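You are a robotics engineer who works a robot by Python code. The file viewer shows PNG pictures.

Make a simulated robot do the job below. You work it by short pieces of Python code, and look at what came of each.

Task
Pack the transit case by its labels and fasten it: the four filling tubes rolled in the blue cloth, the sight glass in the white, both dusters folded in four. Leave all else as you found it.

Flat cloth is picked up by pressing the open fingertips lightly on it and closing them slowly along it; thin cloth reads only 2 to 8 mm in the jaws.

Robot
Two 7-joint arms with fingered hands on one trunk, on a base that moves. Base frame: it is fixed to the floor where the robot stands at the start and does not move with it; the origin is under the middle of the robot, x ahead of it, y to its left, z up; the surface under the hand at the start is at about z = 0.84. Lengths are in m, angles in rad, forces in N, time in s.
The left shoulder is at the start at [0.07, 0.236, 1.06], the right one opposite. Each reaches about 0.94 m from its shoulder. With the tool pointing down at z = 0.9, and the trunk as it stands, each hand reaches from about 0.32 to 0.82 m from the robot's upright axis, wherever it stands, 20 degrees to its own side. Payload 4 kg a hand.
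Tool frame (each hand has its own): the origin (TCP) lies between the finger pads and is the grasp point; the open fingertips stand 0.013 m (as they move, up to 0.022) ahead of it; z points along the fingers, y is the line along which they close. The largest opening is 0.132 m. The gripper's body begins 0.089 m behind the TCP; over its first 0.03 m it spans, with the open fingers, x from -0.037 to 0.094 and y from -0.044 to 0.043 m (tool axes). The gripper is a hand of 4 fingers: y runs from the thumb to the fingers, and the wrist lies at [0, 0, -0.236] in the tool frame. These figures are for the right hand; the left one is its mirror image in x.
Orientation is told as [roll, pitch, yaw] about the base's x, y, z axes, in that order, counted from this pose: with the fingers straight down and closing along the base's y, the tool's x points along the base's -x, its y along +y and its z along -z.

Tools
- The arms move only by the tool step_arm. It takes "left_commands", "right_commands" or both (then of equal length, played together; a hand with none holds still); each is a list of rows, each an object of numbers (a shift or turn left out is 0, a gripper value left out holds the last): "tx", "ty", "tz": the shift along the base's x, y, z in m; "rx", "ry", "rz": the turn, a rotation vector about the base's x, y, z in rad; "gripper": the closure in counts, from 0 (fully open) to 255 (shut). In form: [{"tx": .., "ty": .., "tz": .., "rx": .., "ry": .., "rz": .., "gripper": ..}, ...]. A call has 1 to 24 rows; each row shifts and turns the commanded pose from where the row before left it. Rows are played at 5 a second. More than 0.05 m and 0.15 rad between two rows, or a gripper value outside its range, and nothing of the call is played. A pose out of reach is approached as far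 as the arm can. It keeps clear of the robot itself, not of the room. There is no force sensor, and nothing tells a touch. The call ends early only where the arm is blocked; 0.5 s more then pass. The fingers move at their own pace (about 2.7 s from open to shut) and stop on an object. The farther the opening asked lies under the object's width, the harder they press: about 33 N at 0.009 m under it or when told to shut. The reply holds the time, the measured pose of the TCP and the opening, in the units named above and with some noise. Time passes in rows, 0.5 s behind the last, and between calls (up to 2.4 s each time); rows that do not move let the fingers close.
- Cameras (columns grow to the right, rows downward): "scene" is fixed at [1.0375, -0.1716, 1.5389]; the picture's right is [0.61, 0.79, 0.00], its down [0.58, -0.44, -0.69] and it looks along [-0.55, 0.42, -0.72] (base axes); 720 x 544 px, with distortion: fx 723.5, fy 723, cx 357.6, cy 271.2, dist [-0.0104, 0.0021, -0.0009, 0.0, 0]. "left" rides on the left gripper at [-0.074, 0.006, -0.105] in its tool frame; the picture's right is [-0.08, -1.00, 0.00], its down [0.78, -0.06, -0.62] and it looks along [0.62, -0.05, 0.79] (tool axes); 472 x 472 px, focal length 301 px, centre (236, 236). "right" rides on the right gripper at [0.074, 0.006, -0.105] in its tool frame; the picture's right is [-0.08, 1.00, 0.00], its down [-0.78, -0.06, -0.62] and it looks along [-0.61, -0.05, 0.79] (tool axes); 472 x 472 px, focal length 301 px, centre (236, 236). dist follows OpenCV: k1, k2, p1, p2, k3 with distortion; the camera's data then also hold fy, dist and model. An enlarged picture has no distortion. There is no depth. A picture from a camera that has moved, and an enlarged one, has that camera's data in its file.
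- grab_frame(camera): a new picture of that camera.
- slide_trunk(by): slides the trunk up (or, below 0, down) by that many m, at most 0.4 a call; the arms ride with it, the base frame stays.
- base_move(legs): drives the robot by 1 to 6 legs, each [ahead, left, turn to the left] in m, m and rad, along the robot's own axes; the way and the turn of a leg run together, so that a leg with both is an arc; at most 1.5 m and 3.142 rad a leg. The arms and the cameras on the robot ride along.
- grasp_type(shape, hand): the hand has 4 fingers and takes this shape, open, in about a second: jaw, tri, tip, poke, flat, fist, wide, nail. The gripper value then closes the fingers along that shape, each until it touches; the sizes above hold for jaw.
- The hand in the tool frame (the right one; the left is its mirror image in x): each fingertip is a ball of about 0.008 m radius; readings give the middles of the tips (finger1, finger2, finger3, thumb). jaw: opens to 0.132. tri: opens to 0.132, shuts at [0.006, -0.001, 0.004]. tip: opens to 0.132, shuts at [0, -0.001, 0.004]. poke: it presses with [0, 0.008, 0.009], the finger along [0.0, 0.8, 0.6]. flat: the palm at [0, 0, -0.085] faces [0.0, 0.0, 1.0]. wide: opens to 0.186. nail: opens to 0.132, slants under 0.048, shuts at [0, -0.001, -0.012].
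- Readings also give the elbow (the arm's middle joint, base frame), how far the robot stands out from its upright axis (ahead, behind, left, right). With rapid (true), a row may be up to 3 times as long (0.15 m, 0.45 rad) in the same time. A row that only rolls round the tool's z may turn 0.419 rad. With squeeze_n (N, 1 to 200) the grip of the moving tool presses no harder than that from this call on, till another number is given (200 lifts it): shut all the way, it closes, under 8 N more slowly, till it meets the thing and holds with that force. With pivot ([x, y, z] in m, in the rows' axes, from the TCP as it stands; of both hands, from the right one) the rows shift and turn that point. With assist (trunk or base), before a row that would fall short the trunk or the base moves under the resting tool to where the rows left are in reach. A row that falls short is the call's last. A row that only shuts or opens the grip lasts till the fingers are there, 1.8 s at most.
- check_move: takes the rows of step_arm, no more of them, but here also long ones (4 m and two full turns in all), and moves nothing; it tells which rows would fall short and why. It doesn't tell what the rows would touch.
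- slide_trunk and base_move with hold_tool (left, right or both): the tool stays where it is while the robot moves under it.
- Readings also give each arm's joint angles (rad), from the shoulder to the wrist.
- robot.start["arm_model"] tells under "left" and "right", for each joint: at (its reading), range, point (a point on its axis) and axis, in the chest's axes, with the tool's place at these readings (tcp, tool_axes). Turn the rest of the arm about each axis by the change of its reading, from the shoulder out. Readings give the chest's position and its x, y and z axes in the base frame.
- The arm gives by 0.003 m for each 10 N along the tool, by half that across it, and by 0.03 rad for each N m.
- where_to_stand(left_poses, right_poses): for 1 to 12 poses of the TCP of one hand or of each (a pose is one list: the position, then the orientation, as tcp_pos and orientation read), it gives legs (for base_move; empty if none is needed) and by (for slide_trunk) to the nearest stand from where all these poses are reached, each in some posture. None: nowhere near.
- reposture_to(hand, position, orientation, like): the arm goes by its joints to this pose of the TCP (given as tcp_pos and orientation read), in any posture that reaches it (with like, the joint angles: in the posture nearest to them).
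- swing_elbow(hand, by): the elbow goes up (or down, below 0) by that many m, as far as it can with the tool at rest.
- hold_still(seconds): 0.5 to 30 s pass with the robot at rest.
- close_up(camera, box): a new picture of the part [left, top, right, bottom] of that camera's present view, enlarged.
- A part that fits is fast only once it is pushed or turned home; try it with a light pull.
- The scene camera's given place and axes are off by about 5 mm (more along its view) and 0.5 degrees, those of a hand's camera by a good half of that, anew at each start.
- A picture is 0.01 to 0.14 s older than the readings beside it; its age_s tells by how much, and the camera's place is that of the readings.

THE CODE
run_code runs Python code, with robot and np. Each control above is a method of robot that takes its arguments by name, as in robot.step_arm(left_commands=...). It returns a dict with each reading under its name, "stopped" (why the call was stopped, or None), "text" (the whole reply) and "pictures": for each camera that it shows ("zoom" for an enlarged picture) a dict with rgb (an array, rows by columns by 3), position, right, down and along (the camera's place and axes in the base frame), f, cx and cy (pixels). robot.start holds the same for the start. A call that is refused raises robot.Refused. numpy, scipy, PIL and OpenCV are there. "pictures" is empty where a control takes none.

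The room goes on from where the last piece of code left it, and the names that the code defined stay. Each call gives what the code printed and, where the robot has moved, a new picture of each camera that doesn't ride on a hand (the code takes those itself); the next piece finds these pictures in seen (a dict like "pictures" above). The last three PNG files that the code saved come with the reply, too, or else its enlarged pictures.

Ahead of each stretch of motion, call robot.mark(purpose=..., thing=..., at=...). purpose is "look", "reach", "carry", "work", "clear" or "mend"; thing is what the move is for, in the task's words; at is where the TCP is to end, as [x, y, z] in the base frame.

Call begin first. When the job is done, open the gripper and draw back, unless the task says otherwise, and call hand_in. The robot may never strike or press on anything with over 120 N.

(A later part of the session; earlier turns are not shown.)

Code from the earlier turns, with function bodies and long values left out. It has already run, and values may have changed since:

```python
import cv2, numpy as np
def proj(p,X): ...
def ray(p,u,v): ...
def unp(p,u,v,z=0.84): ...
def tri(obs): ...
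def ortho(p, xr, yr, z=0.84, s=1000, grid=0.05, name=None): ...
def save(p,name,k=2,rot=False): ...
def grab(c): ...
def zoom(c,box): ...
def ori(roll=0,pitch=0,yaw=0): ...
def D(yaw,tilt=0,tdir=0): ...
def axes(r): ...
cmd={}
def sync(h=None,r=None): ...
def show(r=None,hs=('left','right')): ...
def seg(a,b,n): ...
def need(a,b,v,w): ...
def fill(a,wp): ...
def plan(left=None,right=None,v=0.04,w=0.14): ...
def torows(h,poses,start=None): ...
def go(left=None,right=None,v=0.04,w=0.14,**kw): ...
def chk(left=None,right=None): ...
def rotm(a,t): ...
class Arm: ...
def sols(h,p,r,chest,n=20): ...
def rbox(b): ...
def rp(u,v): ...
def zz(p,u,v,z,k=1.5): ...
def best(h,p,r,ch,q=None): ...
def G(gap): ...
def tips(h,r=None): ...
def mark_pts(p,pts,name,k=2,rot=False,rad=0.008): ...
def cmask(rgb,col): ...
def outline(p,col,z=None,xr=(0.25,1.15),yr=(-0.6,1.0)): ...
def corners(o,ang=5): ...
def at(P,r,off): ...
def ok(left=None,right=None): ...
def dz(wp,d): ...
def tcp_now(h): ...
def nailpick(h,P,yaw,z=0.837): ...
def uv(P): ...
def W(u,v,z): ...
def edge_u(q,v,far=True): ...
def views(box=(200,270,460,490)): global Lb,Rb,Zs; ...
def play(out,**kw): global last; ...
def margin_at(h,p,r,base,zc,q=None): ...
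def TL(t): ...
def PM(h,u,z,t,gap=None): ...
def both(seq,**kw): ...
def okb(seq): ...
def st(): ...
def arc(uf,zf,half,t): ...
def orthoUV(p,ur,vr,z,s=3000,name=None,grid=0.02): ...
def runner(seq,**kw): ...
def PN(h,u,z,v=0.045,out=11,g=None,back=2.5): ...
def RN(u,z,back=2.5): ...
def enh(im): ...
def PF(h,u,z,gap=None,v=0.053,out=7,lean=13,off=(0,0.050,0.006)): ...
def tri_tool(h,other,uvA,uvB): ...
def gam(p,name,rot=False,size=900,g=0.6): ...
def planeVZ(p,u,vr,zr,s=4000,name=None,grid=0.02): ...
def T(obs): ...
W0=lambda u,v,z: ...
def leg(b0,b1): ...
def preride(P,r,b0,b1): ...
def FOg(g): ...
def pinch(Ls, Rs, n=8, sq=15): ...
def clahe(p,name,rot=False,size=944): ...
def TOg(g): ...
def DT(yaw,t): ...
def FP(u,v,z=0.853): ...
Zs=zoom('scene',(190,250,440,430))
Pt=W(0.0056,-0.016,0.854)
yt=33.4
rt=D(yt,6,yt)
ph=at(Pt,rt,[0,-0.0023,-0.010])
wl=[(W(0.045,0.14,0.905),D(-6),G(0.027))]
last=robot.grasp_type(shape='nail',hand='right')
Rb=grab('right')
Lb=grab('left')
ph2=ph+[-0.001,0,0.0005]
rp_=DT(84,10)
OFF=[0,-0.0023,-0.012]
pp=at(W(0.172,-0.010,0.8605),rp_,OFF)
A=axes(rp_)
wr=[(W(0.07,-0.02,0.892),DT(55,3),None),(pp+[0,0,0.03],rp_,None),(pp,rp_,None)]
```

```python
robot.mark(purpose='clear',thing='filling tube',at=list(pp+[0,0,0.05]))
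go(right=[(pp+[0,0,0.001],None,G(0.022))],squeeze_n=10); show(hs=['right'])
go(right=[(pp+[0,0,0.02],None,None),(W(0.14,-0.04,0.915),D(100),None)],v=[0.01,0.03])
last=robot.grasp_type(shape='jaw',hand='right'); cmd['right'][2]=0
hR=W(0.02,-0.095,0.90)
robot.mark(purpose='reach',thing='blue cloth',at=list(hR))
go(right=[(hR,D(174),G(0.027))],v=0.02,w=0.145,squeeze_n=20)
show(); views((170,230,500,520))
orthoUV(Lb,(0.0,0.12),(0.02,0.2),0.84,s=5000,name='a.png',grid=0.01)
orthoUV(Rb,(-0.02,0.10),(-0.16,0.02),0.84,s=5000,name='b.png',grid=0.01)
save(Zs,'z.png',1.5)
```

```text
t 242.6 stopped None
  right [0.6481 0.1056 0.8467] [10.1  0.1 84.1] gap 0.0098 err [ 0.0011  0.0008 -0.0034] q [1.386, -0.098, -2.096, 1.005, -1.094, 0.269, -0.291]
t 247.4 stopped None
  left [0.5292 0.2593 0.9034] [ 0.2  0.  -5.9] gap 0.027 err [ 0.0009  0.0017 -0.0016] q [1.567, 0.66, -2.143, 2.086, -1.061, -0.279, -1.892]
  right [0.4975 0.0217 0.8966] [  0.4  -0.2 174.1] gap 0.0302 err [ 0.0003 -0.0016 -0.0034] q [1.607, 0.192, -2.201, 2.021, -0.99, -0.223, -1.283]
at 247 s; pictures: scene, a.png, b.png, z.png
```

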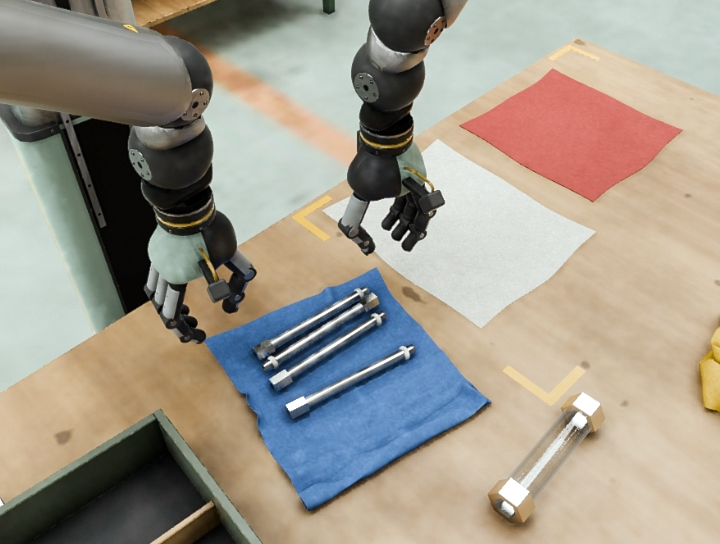

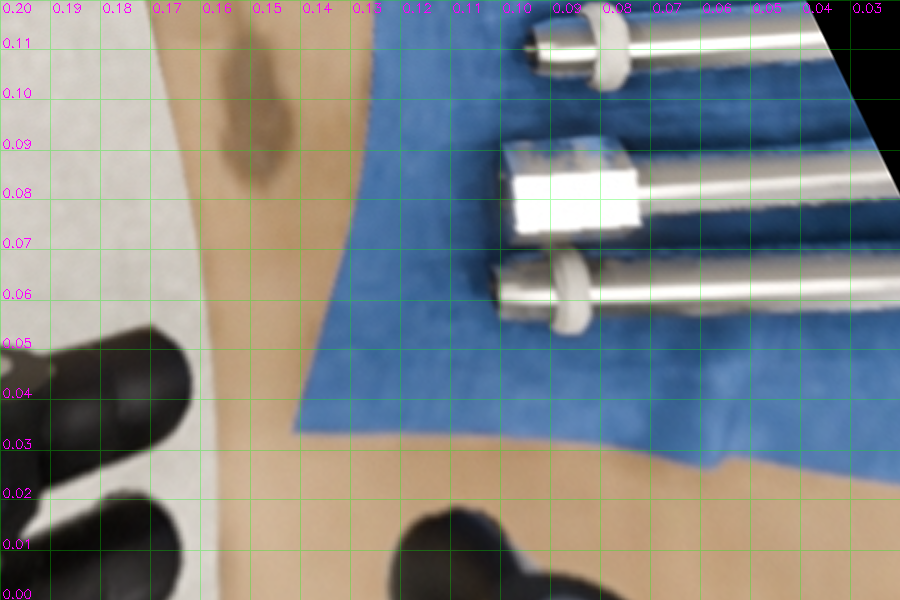

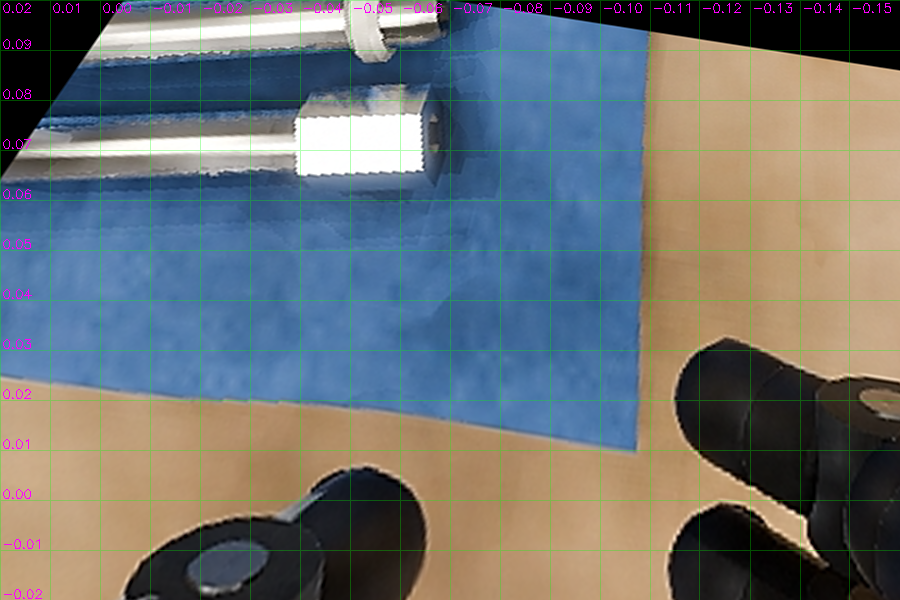

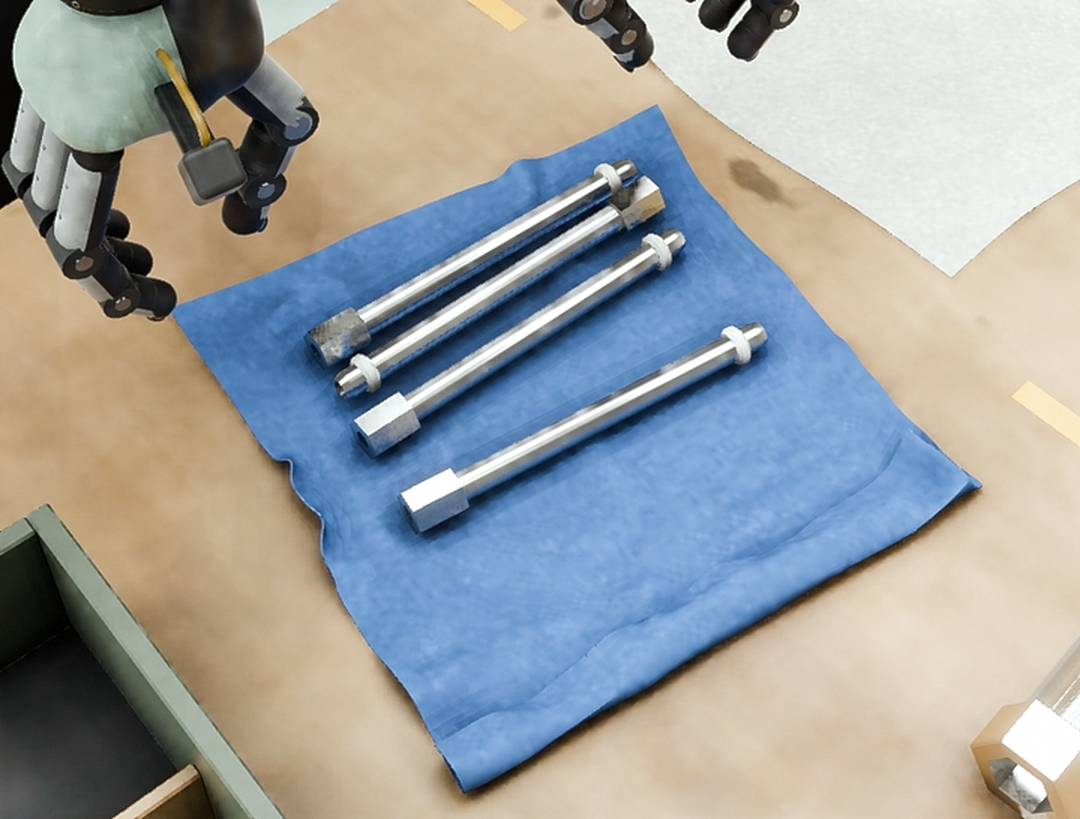

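```python
rl=DT(-3,-1); rr=DT(173,-2)
l0=at(W(0.040,0.098,0.8475),rl,TOg(0.027)); l1=at(W(0.040,0.106,0.8475),rl,TOg(0.003))
r0=at(W(0.025,-0.063,0.848),rr,TOg(0.027)); r1=at(W(0.025,-0.065,0.848),rr,TOg(0.003))
print(l0,r0)
robot.mark(purpose='reach',thing='blue cloth',at=list(l0))
go(left=[(l0+[0,0,0.016],rl,G(0.027))],right=[(r0+[0,0,0.016],rr,G(0.027))],v=0.02,squeeze_n=15)
el=np.array(last['left_tcp_pos'])-cmd['left'][0]; er=np.array(last['right_tcp_pos'])-cmd['right'][0]; print(el,er)
el[2]*=0.5; er[2]*=0.5
go(left=[(l0-el,rl,None)],right=[(r0-er,rr,None)],v=0.006)
show(); print(uv(tips('left')),tips('left')[:,2]); print(uv(tips('right')),tips('right')[:,2])
views((170,230,450,440))
```

```text
[0.5235 0.2393 0.8511] [0.5001 0.0317 0.8512]
[ 0.0026 -0.0002 -0.0019] [ 0.0007  0.0006 -0.0033]
t 250.4 stopped None
  left [0.522  0.2384 0.8546] [-0.7 -0.1 -3.3] gap 0.0276 err [ 0.0012 -0.001   0.0026] q [1.459, 0.586, -2.173, 1.986, -0.97, -0.339, -1.88]
  right [0.5021 0.0302 0.854 ] [ -1.4   0.  173. ] gap 0.0286 err [ 0.0026 -0.001   0.0012] q [1.513, 0.182, -2.238, 1.916, -0.915, -0.276, -1.356]
[[0.0628 0.142 ]
 [0.0392 0.1418]
 [0.0165 0.1427]
 [0.0381 0.0968]] [0.8494 0.8484 0.8496 0.8529]
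[[ 0.0456 -0.1107]
 [ 0.0231 -0.1086]
 [-0.0001 -0.1063]
 [ 0.0267 -0.0649]] [0.8481 0.8498 0.8482 0.8519]
at 250 s; pictures: scene, r.png, l.png, z.png
```

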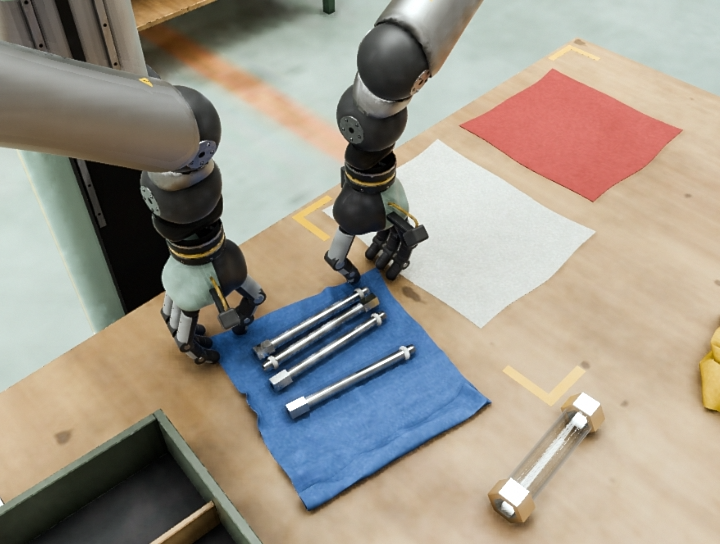

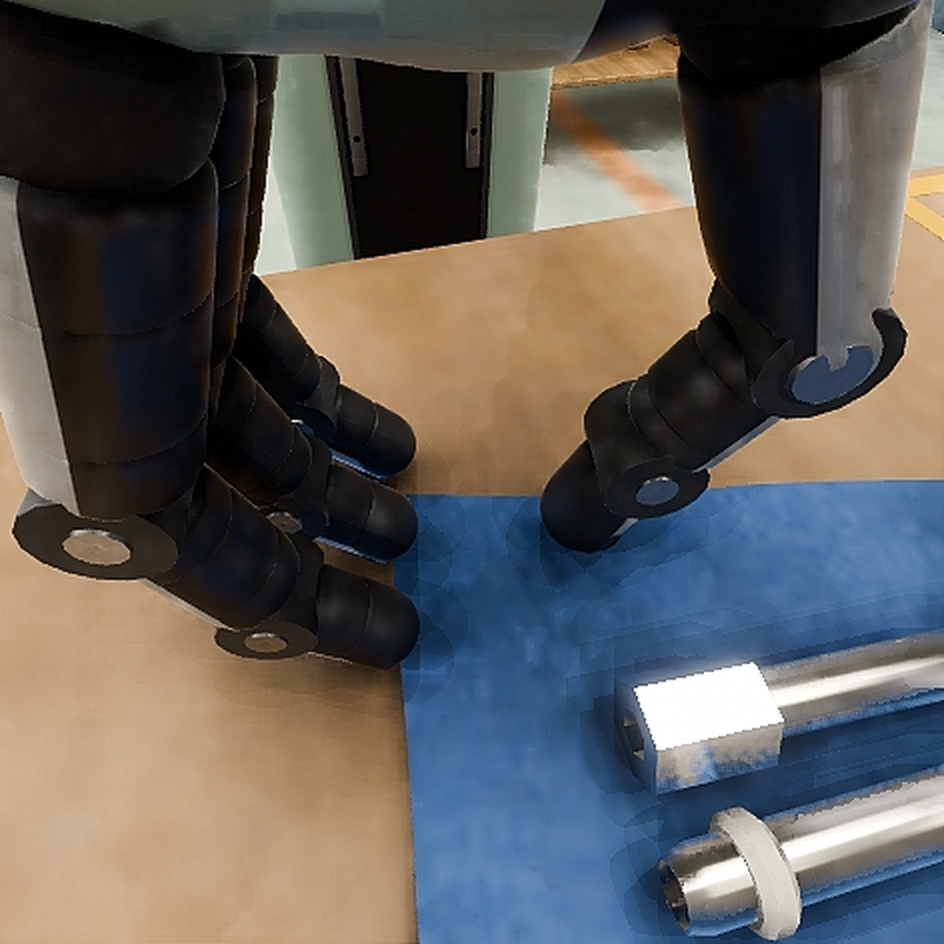

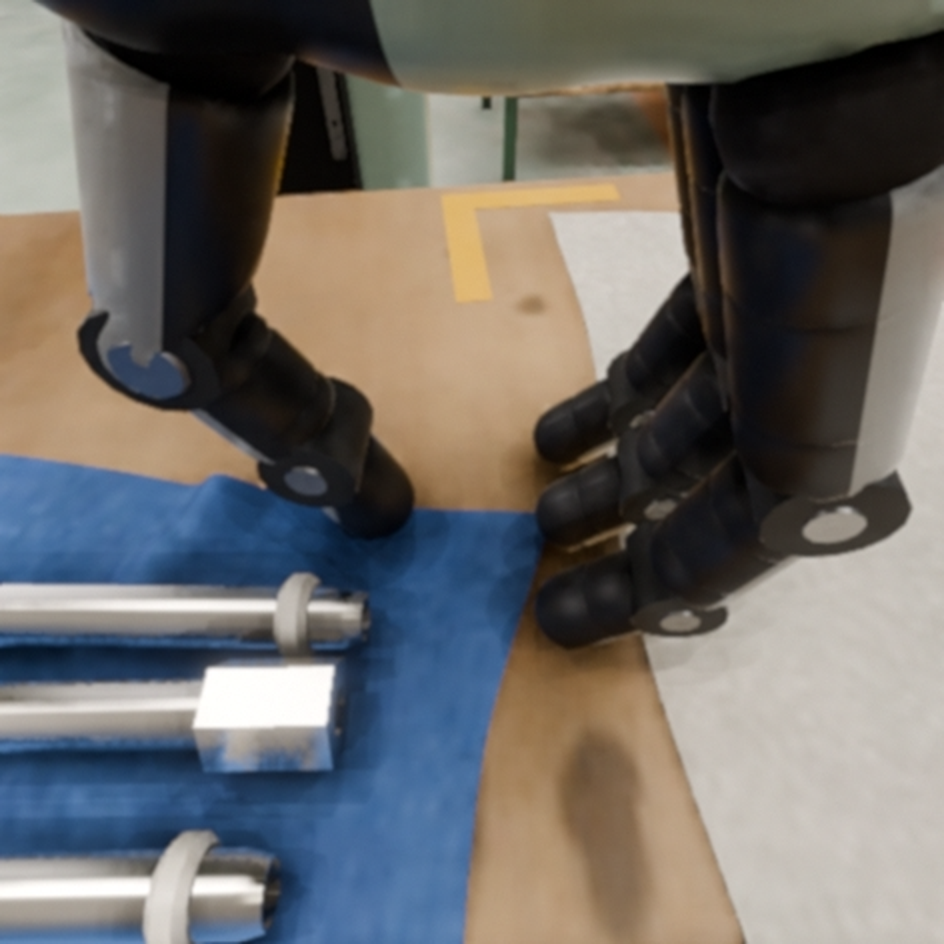

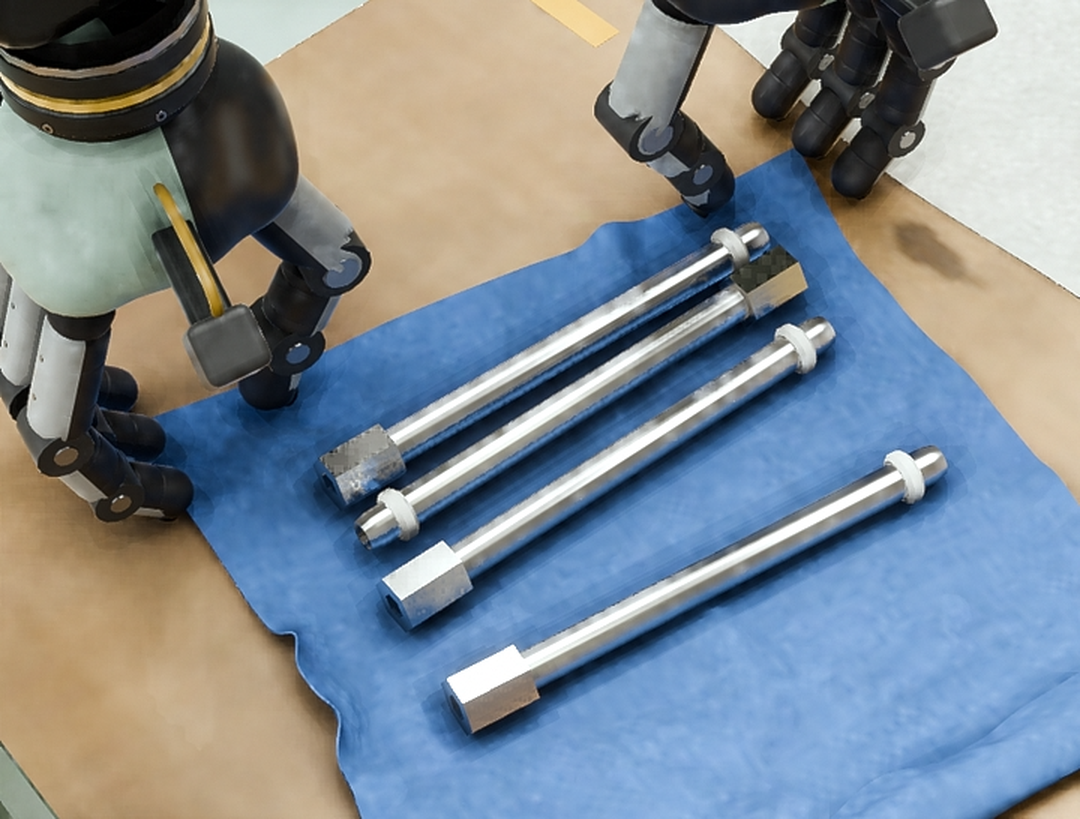

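```python
rl=DT(-3,3); rr=DT(173,2)
dl=np.array([0.003,0,-0.0005]); dr=np.array([-0.002,0,-0.0005])
go(left=[(cmd['left'][0]+dl,rl,None)],right=[(cmd['right'][0]+dr,rr,None)])
print(uv(tips('left')),tips('left')[:,2]); print(uv(tips('right')),tips('right')[:,2])
pinch((cmd['left'][0]+(l1-l0)*[1,1,0],rl),(cmd['right'][0]+(r1-r0)*[1,1,0],rr),n=7)
show(); print(uv(tips('left')),tips('left')[:,2]); print(uv(tips('right')),tips('right')[:,2])
robot.mark(purpose='work',thing='blue cloth',at=list(W(0.205,0.1,0.882)))
go(left=[(cmd['left'][0]+[0.002,0.002,0.014],None,None)],right=[(cmd['right'][0]+[0.002,-0.002,0.014],None,None)],v=0.007)
show(); views((170,230,450,440))
```

```text
[[0.0652 0.1404]
 [0.0419 0.1418]
 [0.0191 0.1426]
 [0.0405 0.0997]] [0.851  0.8497 0.8509 0.8513]
[[ 0.0446 -0.1111]
 [ 0.0228 -0.1083]
 [-0.0004 -0.1069]
 [ 0.0266 -0.0642]] [0.8478 0.8487 0.848  0.8502]
t 253.4 stopped None
  left [0.5246 0.2342 0.8546] [ 3.  -0.2 -2.9] gap 0.0 err [ 0.0012 -0.0012  0.0031] q [1.459, 0.506, -2.166, 1.962, -1.047, -0.342, -1.791]
  right [0.5    0.0399 0.8531] [  2.2   0.1 173. ] gap 0.0071 err [ 0.0011 -0.0012  0.0008] q [1.504, 0.096, -2.222, 1.862, -0.99, -0.236, -1.297]
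[[0.0646 0.1212]
 [0.0427 0.1243]
 [0.0189 0.1214]
 [0.0423 0.111 ]] [0.8511 0.849  0.85   0.8513]
[[ 0.0447 -0.085 ]
 [ 0.0213 -0.0894]
 [-0.0006 -0.0804]
 [ 0.0228 -0.0725]] [0.8509 0.8496 0.8513 0.8528]
t 254.5 stopped None
  left [0.5273 0.2373 0.8655] [ 3.   0.1 -2.9] gap 0.0 err [ 0.0019 -0.0001 -0.    ] q [1.482, 0.52, -2.155, 1.986, -1.066, -0.328, -1.78]
  right [0.5032 0.0389 0.8629] [  2.2   0.1 173. ] gap 0.0019 err [ 0.0023 -0.0002 -0.0034] q [1.527, 0.108, -2.208, 1.888, -1.002, -0.225, -1.286]
at 256 s; pictures: scene, r.png, l.png, z.png
```

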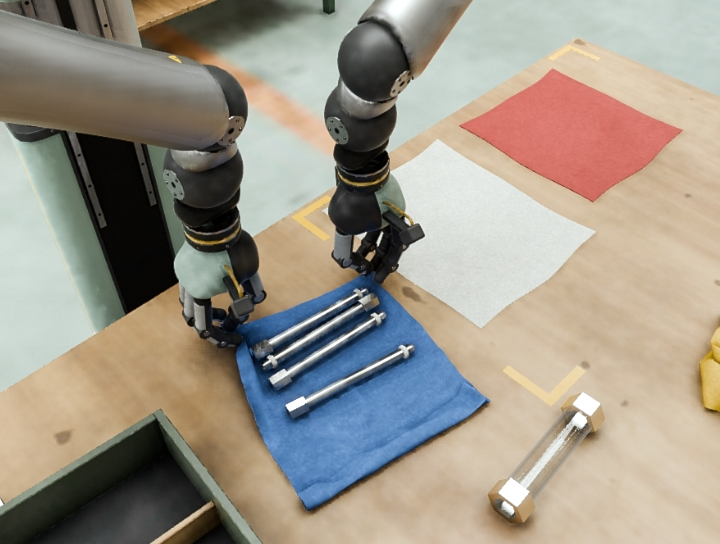

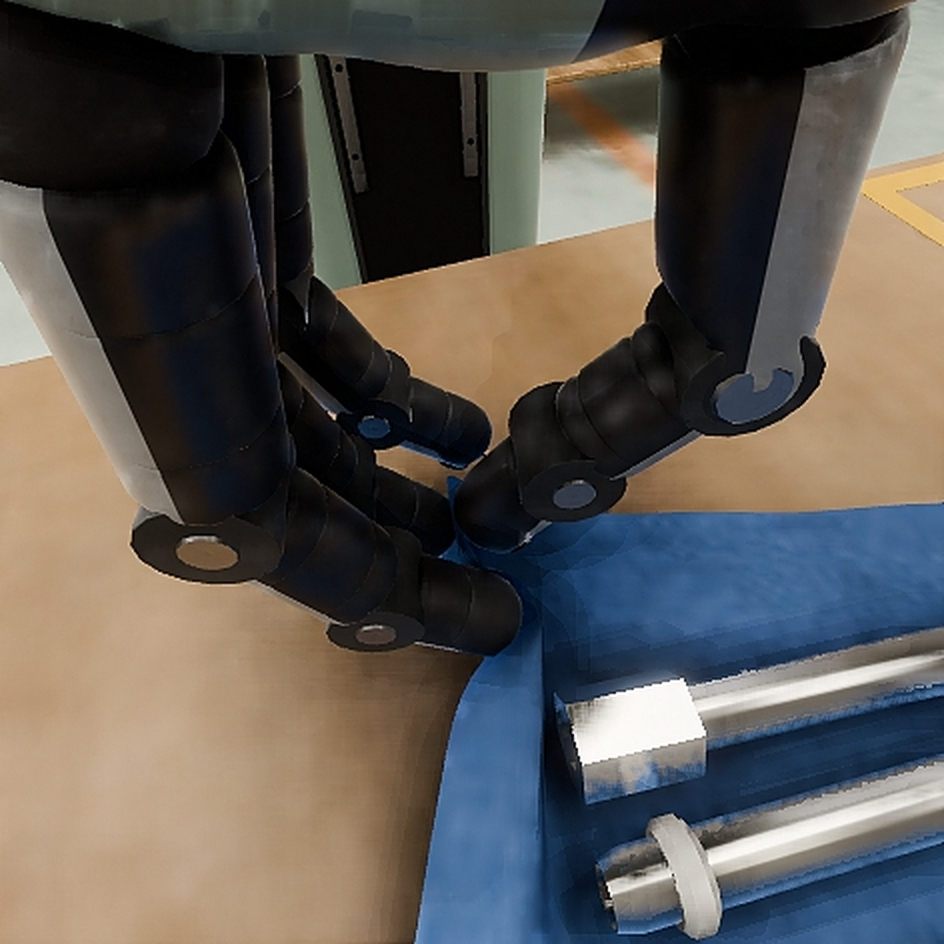

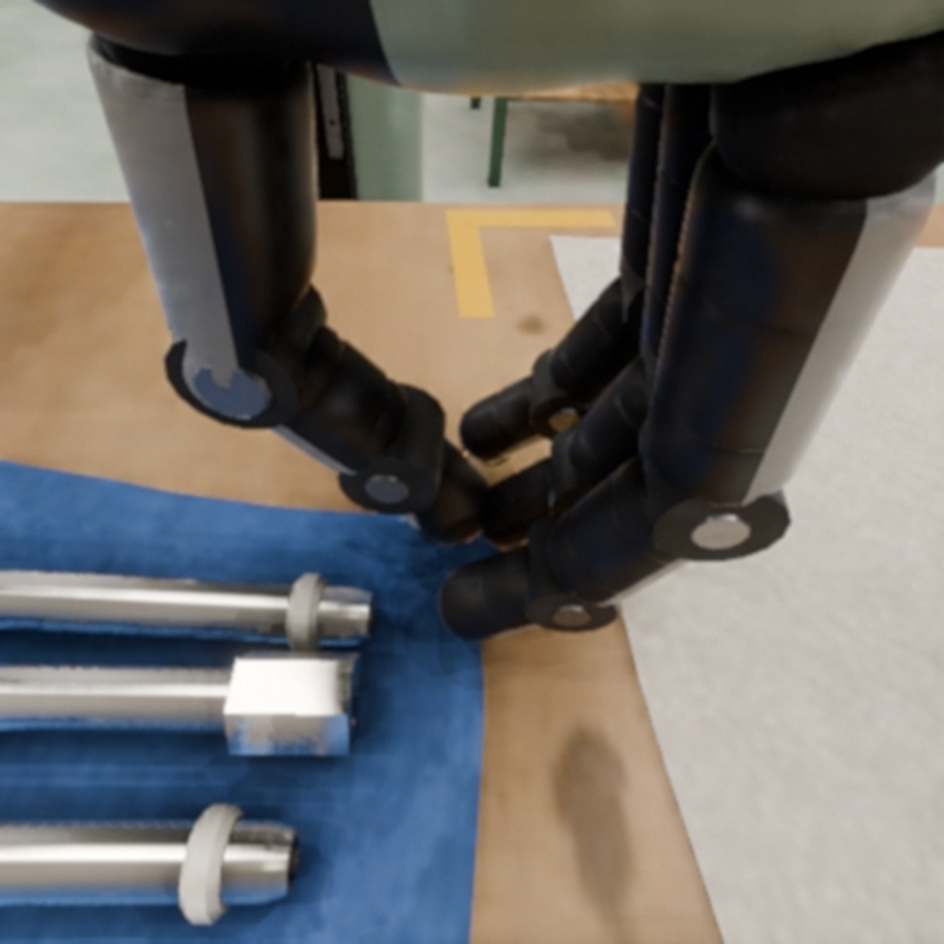

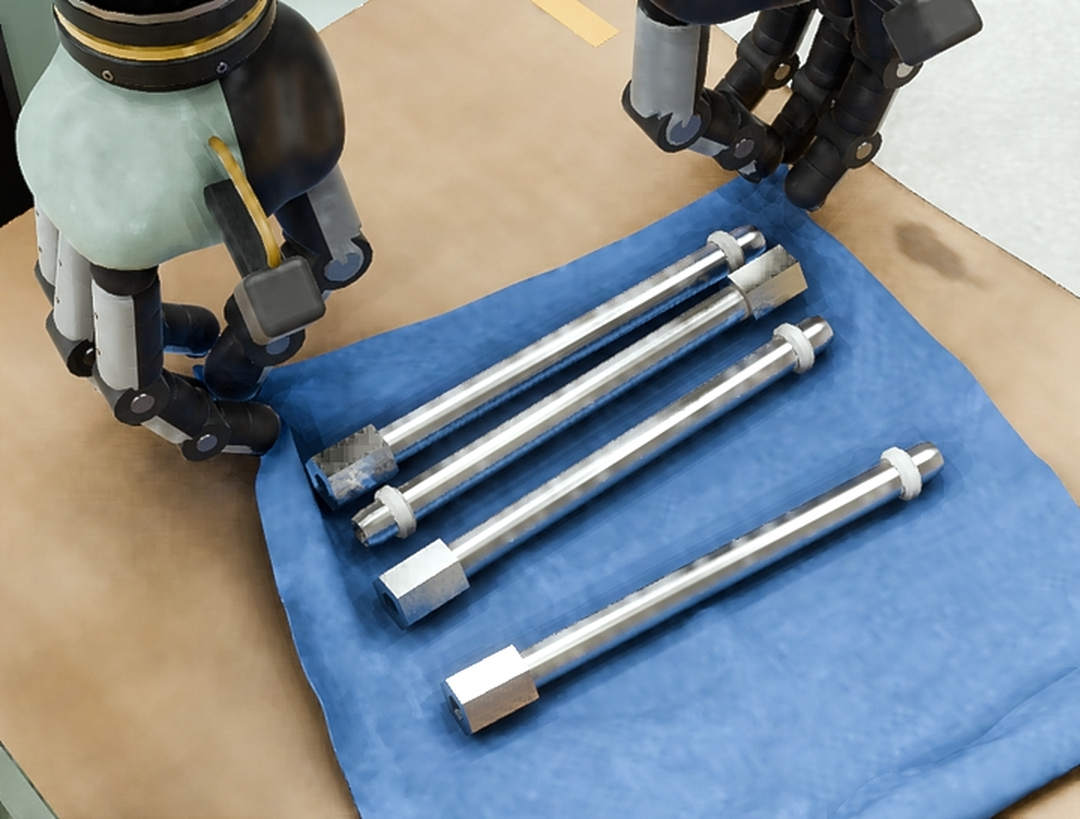

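```python
gam(zoom('left',rbox((360,430,600,670))),'a.png',True,size=944,g=0.5)
gam(zoom('scene',(345,250,405,300)),'b.png',size=944,g=0.55)
```

```text
at 259 s; pictures: a.png, b.png
```

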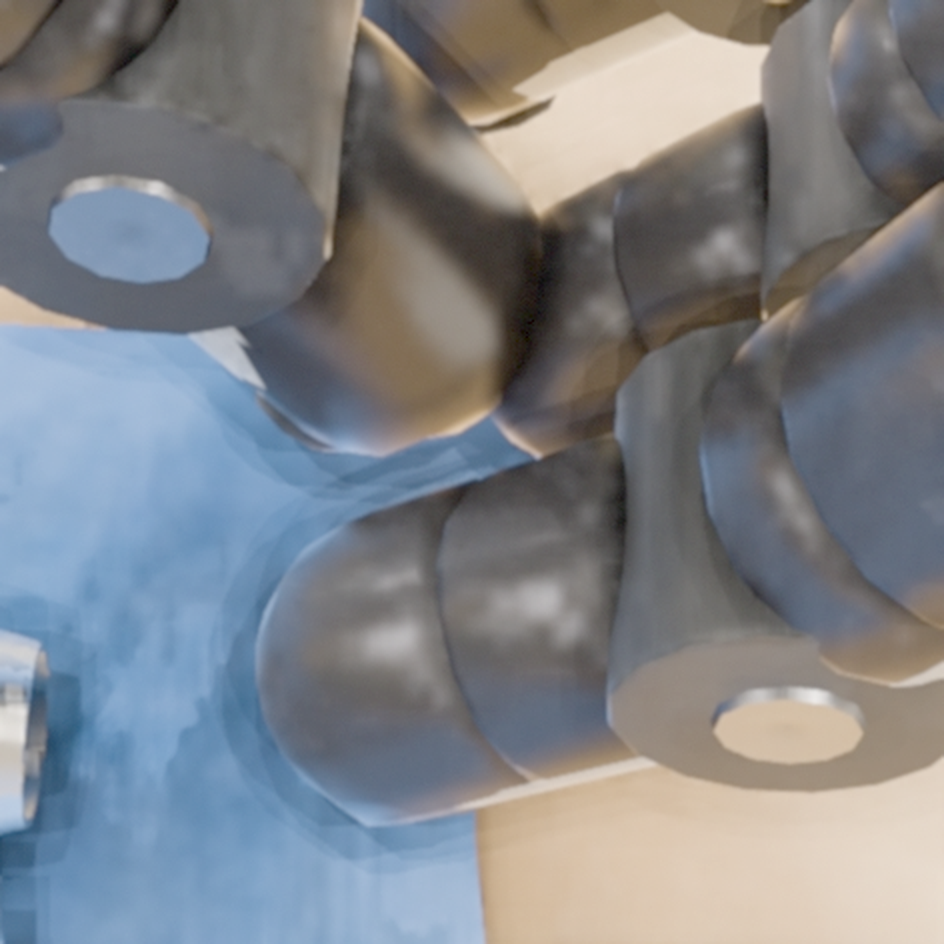

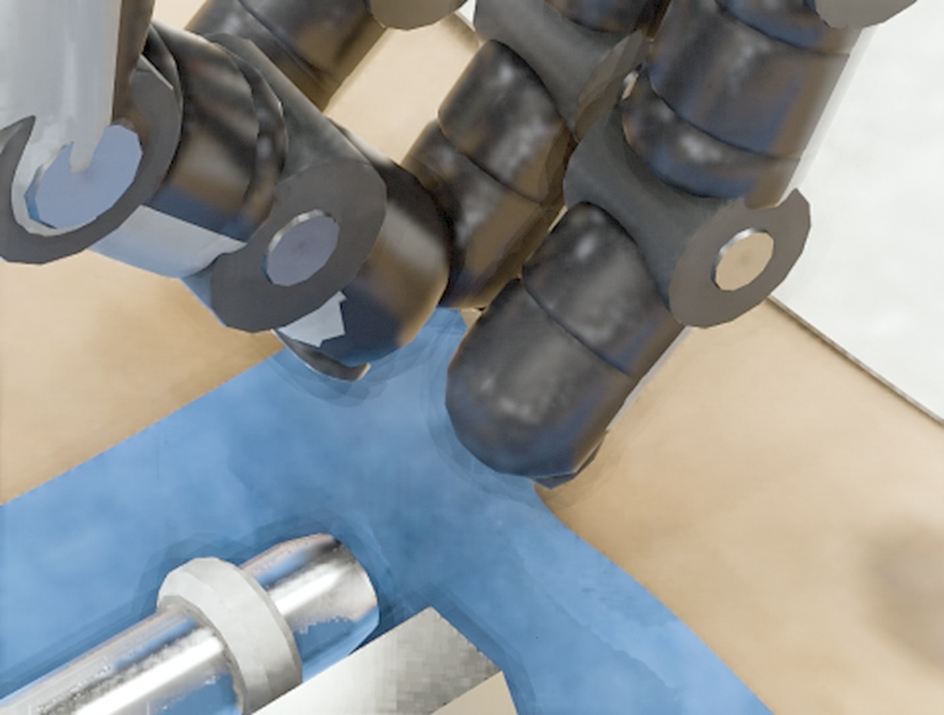

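```python
robot.mark(purpose='mend',thing='blue cloth',at=list(W(0.042,0.11,0.852)))
go(left=[(cmd['left'][0]+[0,0,0.022],None,None)],v=0.022)
last=robot.grasp_type(shape='tip',hand='left'); cmd['left'][2]=0
go(left=[(None,None,G(0.031))],squeeze_n=15)
show(); print(last['left_fingertips'])
Lb=grab('left'); Zs=zoom('scene',(200,230,450,420))
orthoUV(Lb,(0.0,0.12),(0.02,0.2),0.84,s=5000,name='a.png',grid=0.01)
orthoUV(Zs,(-0.01,0.20),(-0.13,0.17),0.84,s=3500,name='b.png',grid=0.01)
```

```text
t 263.1 stopped None
  left [0.5246 0.2374 0.8865] [ 3.   0.1 -2.9] gap 0.0314 err [-0.0008 -0.     -0.001 ] q [1.52, 0.536, -2.136, 2.039, -1.105, -0.307, -1.742]
  right [0.5033 0.0388 0.8626] [  2.2   0.1 173. ] gap 0.0 err [ 0.0024 -0.0003 -0.0037] q [1.525, 0.108, -2.208, 1.888, -1.002, -0.225, -1.286]
[[-0.0233, 0.1018, -0.011], [0.0, 0.0227, 0.0058], [0.0227, 0.1029, -0.012], [0.0001, -0.0258, 0.0034]]
at 263 s; pictures: scene, a.png, b.png
```

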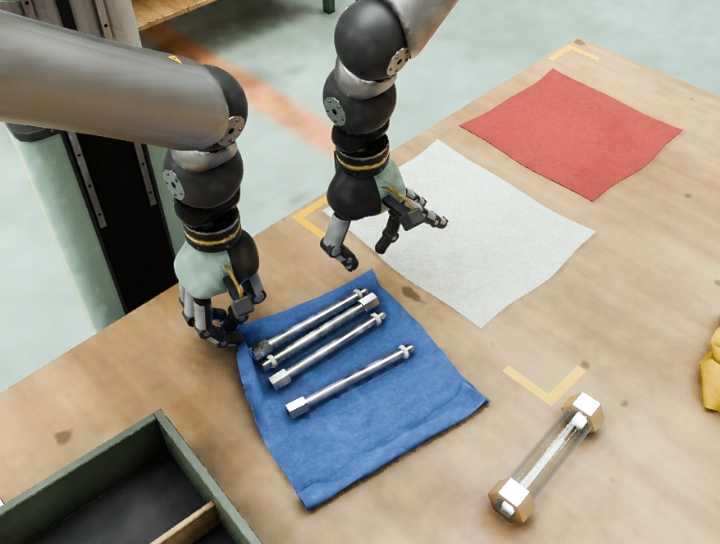

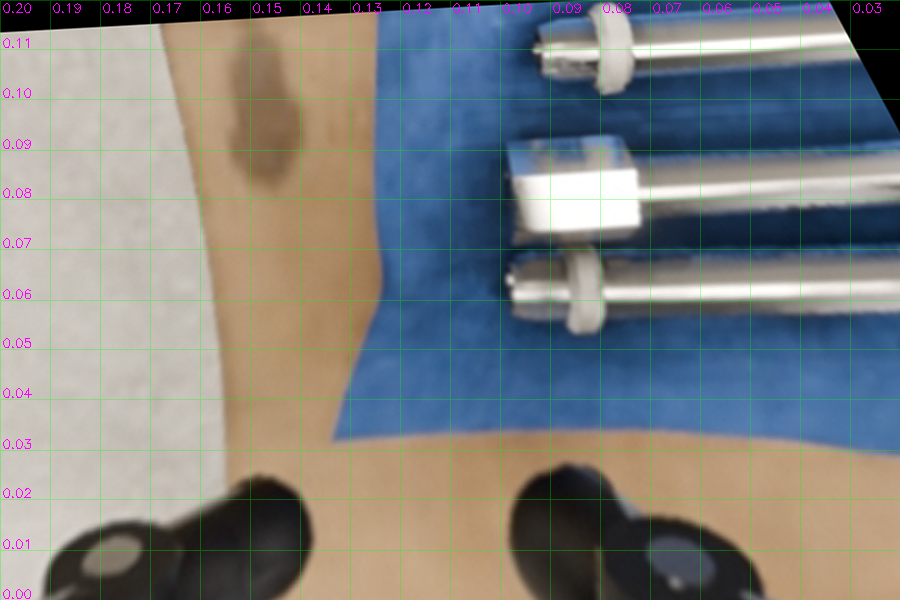

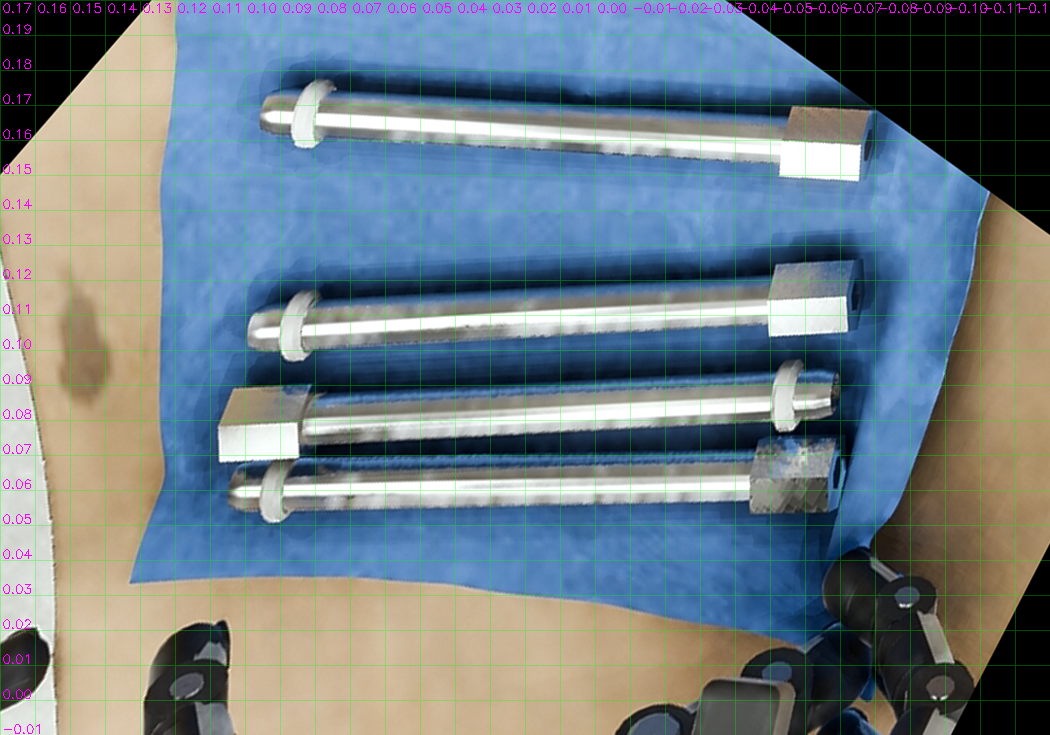

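```python
rl=DT(-1.5,2)
l0=at(W(0.040,0.0765,0.8478),rl,TOg(0.031)); l1=at(W(0.040,0.079,0.8478),rl,TOg(0.003))
robot.mark(purpose='mend',thing='blue cloth',at=list(l0))
go(left=[(l0+[0,0,0.012],rl,None),(l0,rl,None)],v=[0.015,0.006]); show(hs=['left']); print(uv(tips('left')),tips('left')[:,2])
pinch((l1,rl),None,n=8)
show(hs=['left']); print(uv(tips('left')),tips('left')[:,2])
go(left=[(cmd['left'][0]+[0.001,0.004,0.012],None,None)],v=0.007)
show(); views((170,230,450,440))
```

```text
t 264.4 stopped None
  left [0.5225 0.2176 0.8546] [ 1.6 -0.1 -1.7] gap 0.0321 err [ 0.0002 -0.002   0.0019] q [1.442, 0.492, -2.14, 1.96, -1.044, -0.344, -1.759]
[[0.0639 0.2012]
 [0.0398 0.1231]
 [0.017  0.2014]
 [0.0399 0.0758]] [0.8685 0.8501 0.8697 0.8499]
t 266.9 stopped None
  left [0.5246 0.2061 0.8539] [ 1.7  0.1 -1.7] gap 0.0006 err [ 0.0026 -0.002   0.0017] q [1.435, 0.456, -2.129, 1.941, -1.054, -0.339, -1.738]
[[0.0654 0.1862]
 [0.0429 0.0922]
 [0.0197 0.1839]
 [0.0425 0.0816]] [0.8651 0.8512 0.8627 0.852 ]
t 267.8 stopped None
  left [0.526  0.2126 0.8619] [ 2.1  0.1 -1.5] gap 0.0006 err [ 0.003   0.0005 -0.0023] q [1.456, 0.473, -2.124, 1.963, -1.073, -0.328, -1.728]
  right [0.5032 0.0385 0.8628] [  2.1   0.1 173. ] gap 0.0 err [ 0.0023 -0.0006 -0.0035] q [1.527, 0.108, -2.208, 1.888, -1.002, -0.225, -1.286]
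at 268 s; pictures: scene, r.png, l.png, z.png
```

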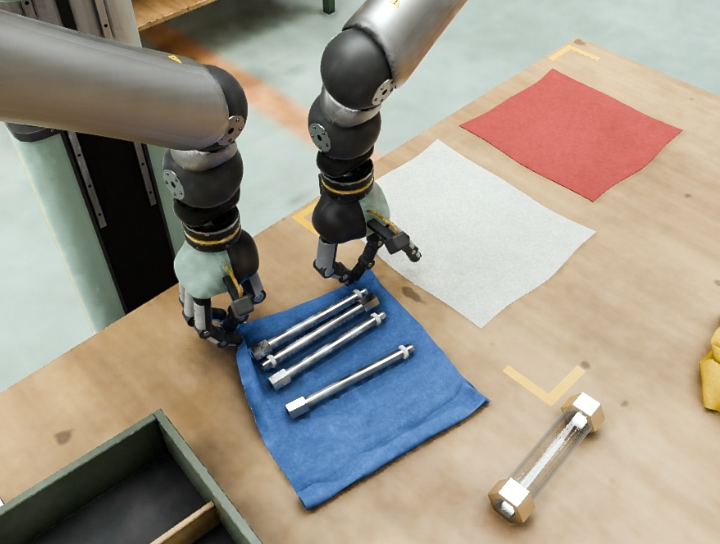

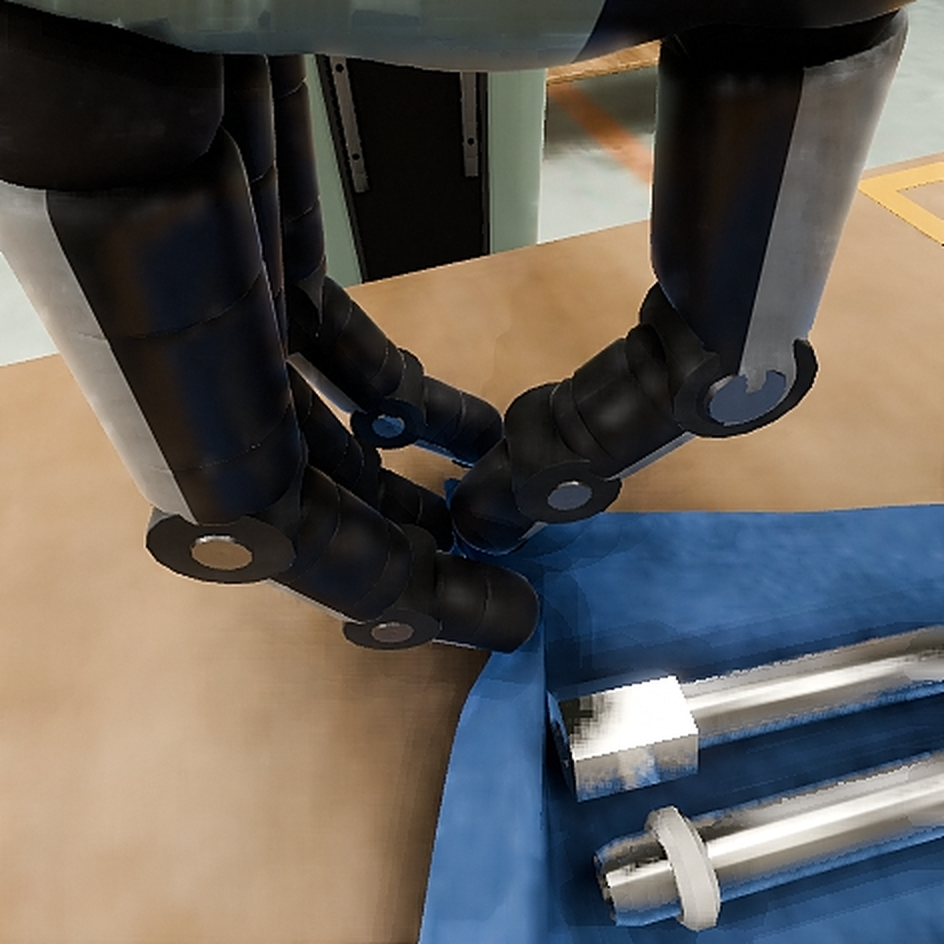

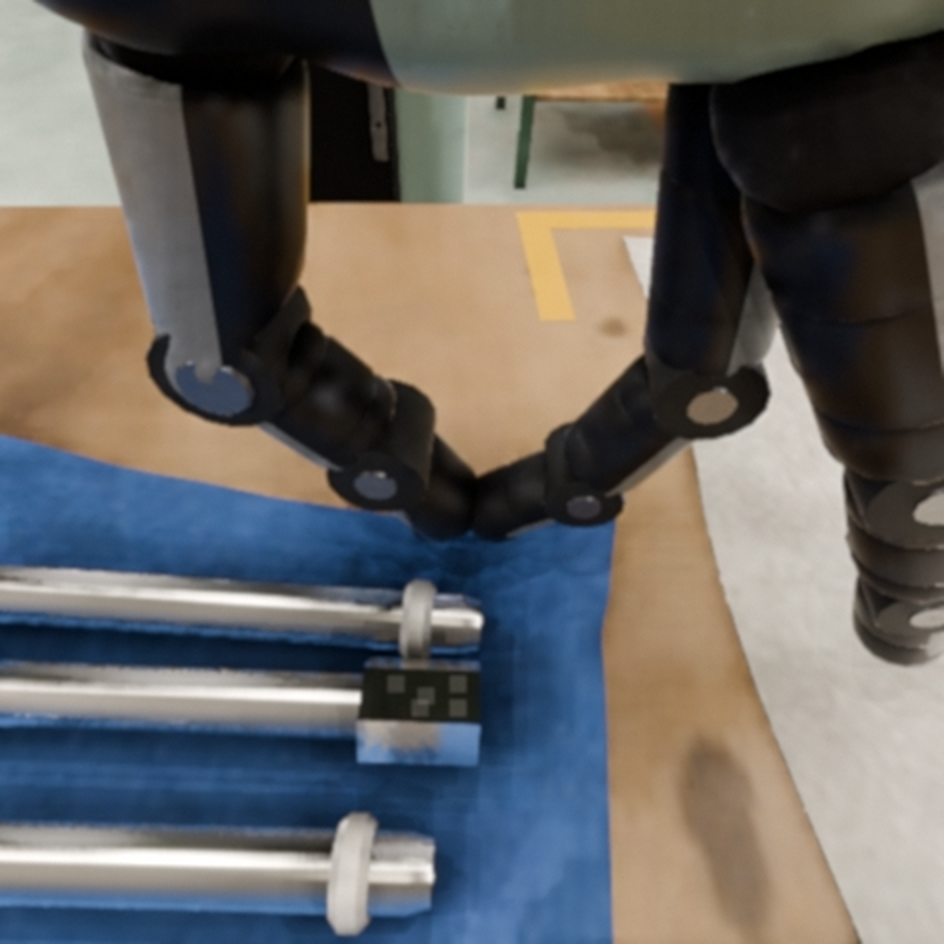

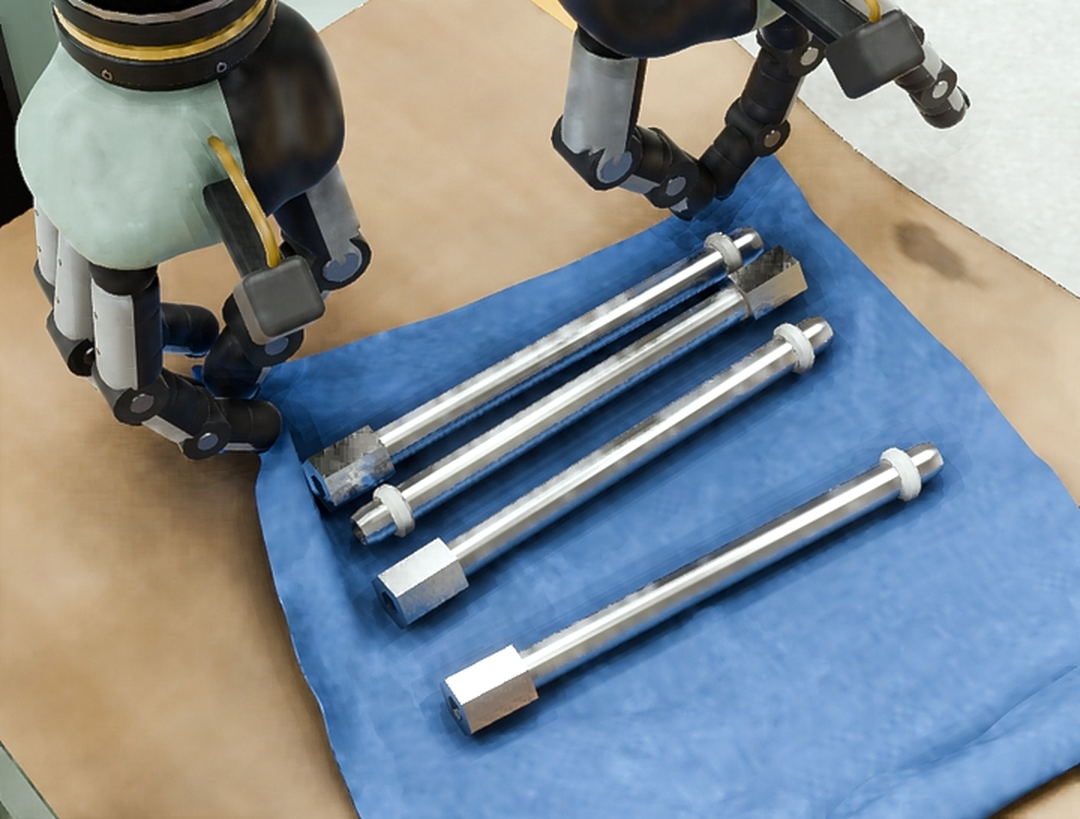

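```python
Lb=grab('left'); orthoUV(Lb,(0.0,0.12),(0.02,0.2),0.84,s=5000,name='a.png',grid=0.01)
rl=DT(-1.5,0)
l0=at(W(0.0395,0.087,0.8455),rl,TOg(0.034)); l1=at(W(0.0395,0.087,0.8450),rl,TOg(0.003))
robot.mark(purpose='mend',thing='blue cloth',at=list(l0))
go(left=[(l0+[0,0,0.018],rl,G(0.034))],v=0.004,squeeze_n=15)
go(left=[(l0,rl,None)],v=0.006); show(hs=['left']); print(uv(tips('left')),tips('left')[:,2])
gam(zoom('left',rbox((300,400,660,700))),'b.png',True,size=944,g=0.6)
```

```text
t 270.3 stopped None
  left [0.5243 0.2305 0.854 ] [-0.2  0.  -1.8] gap 0.0363 err [ 0.0022 -0.0012  0.0045] q [1.449, 0.557, -2.157, 1.965, -0.99, -0.333, -1.838]
[[0.0653 0.2146]
 [0.0417 0.1383]
 [0.0189 0.2141]
 [0.0419 0.0866]] [0.8658 0.8501 0.8637 0.8505]
at 270 s; pictures: scene, a.png, b.png
```

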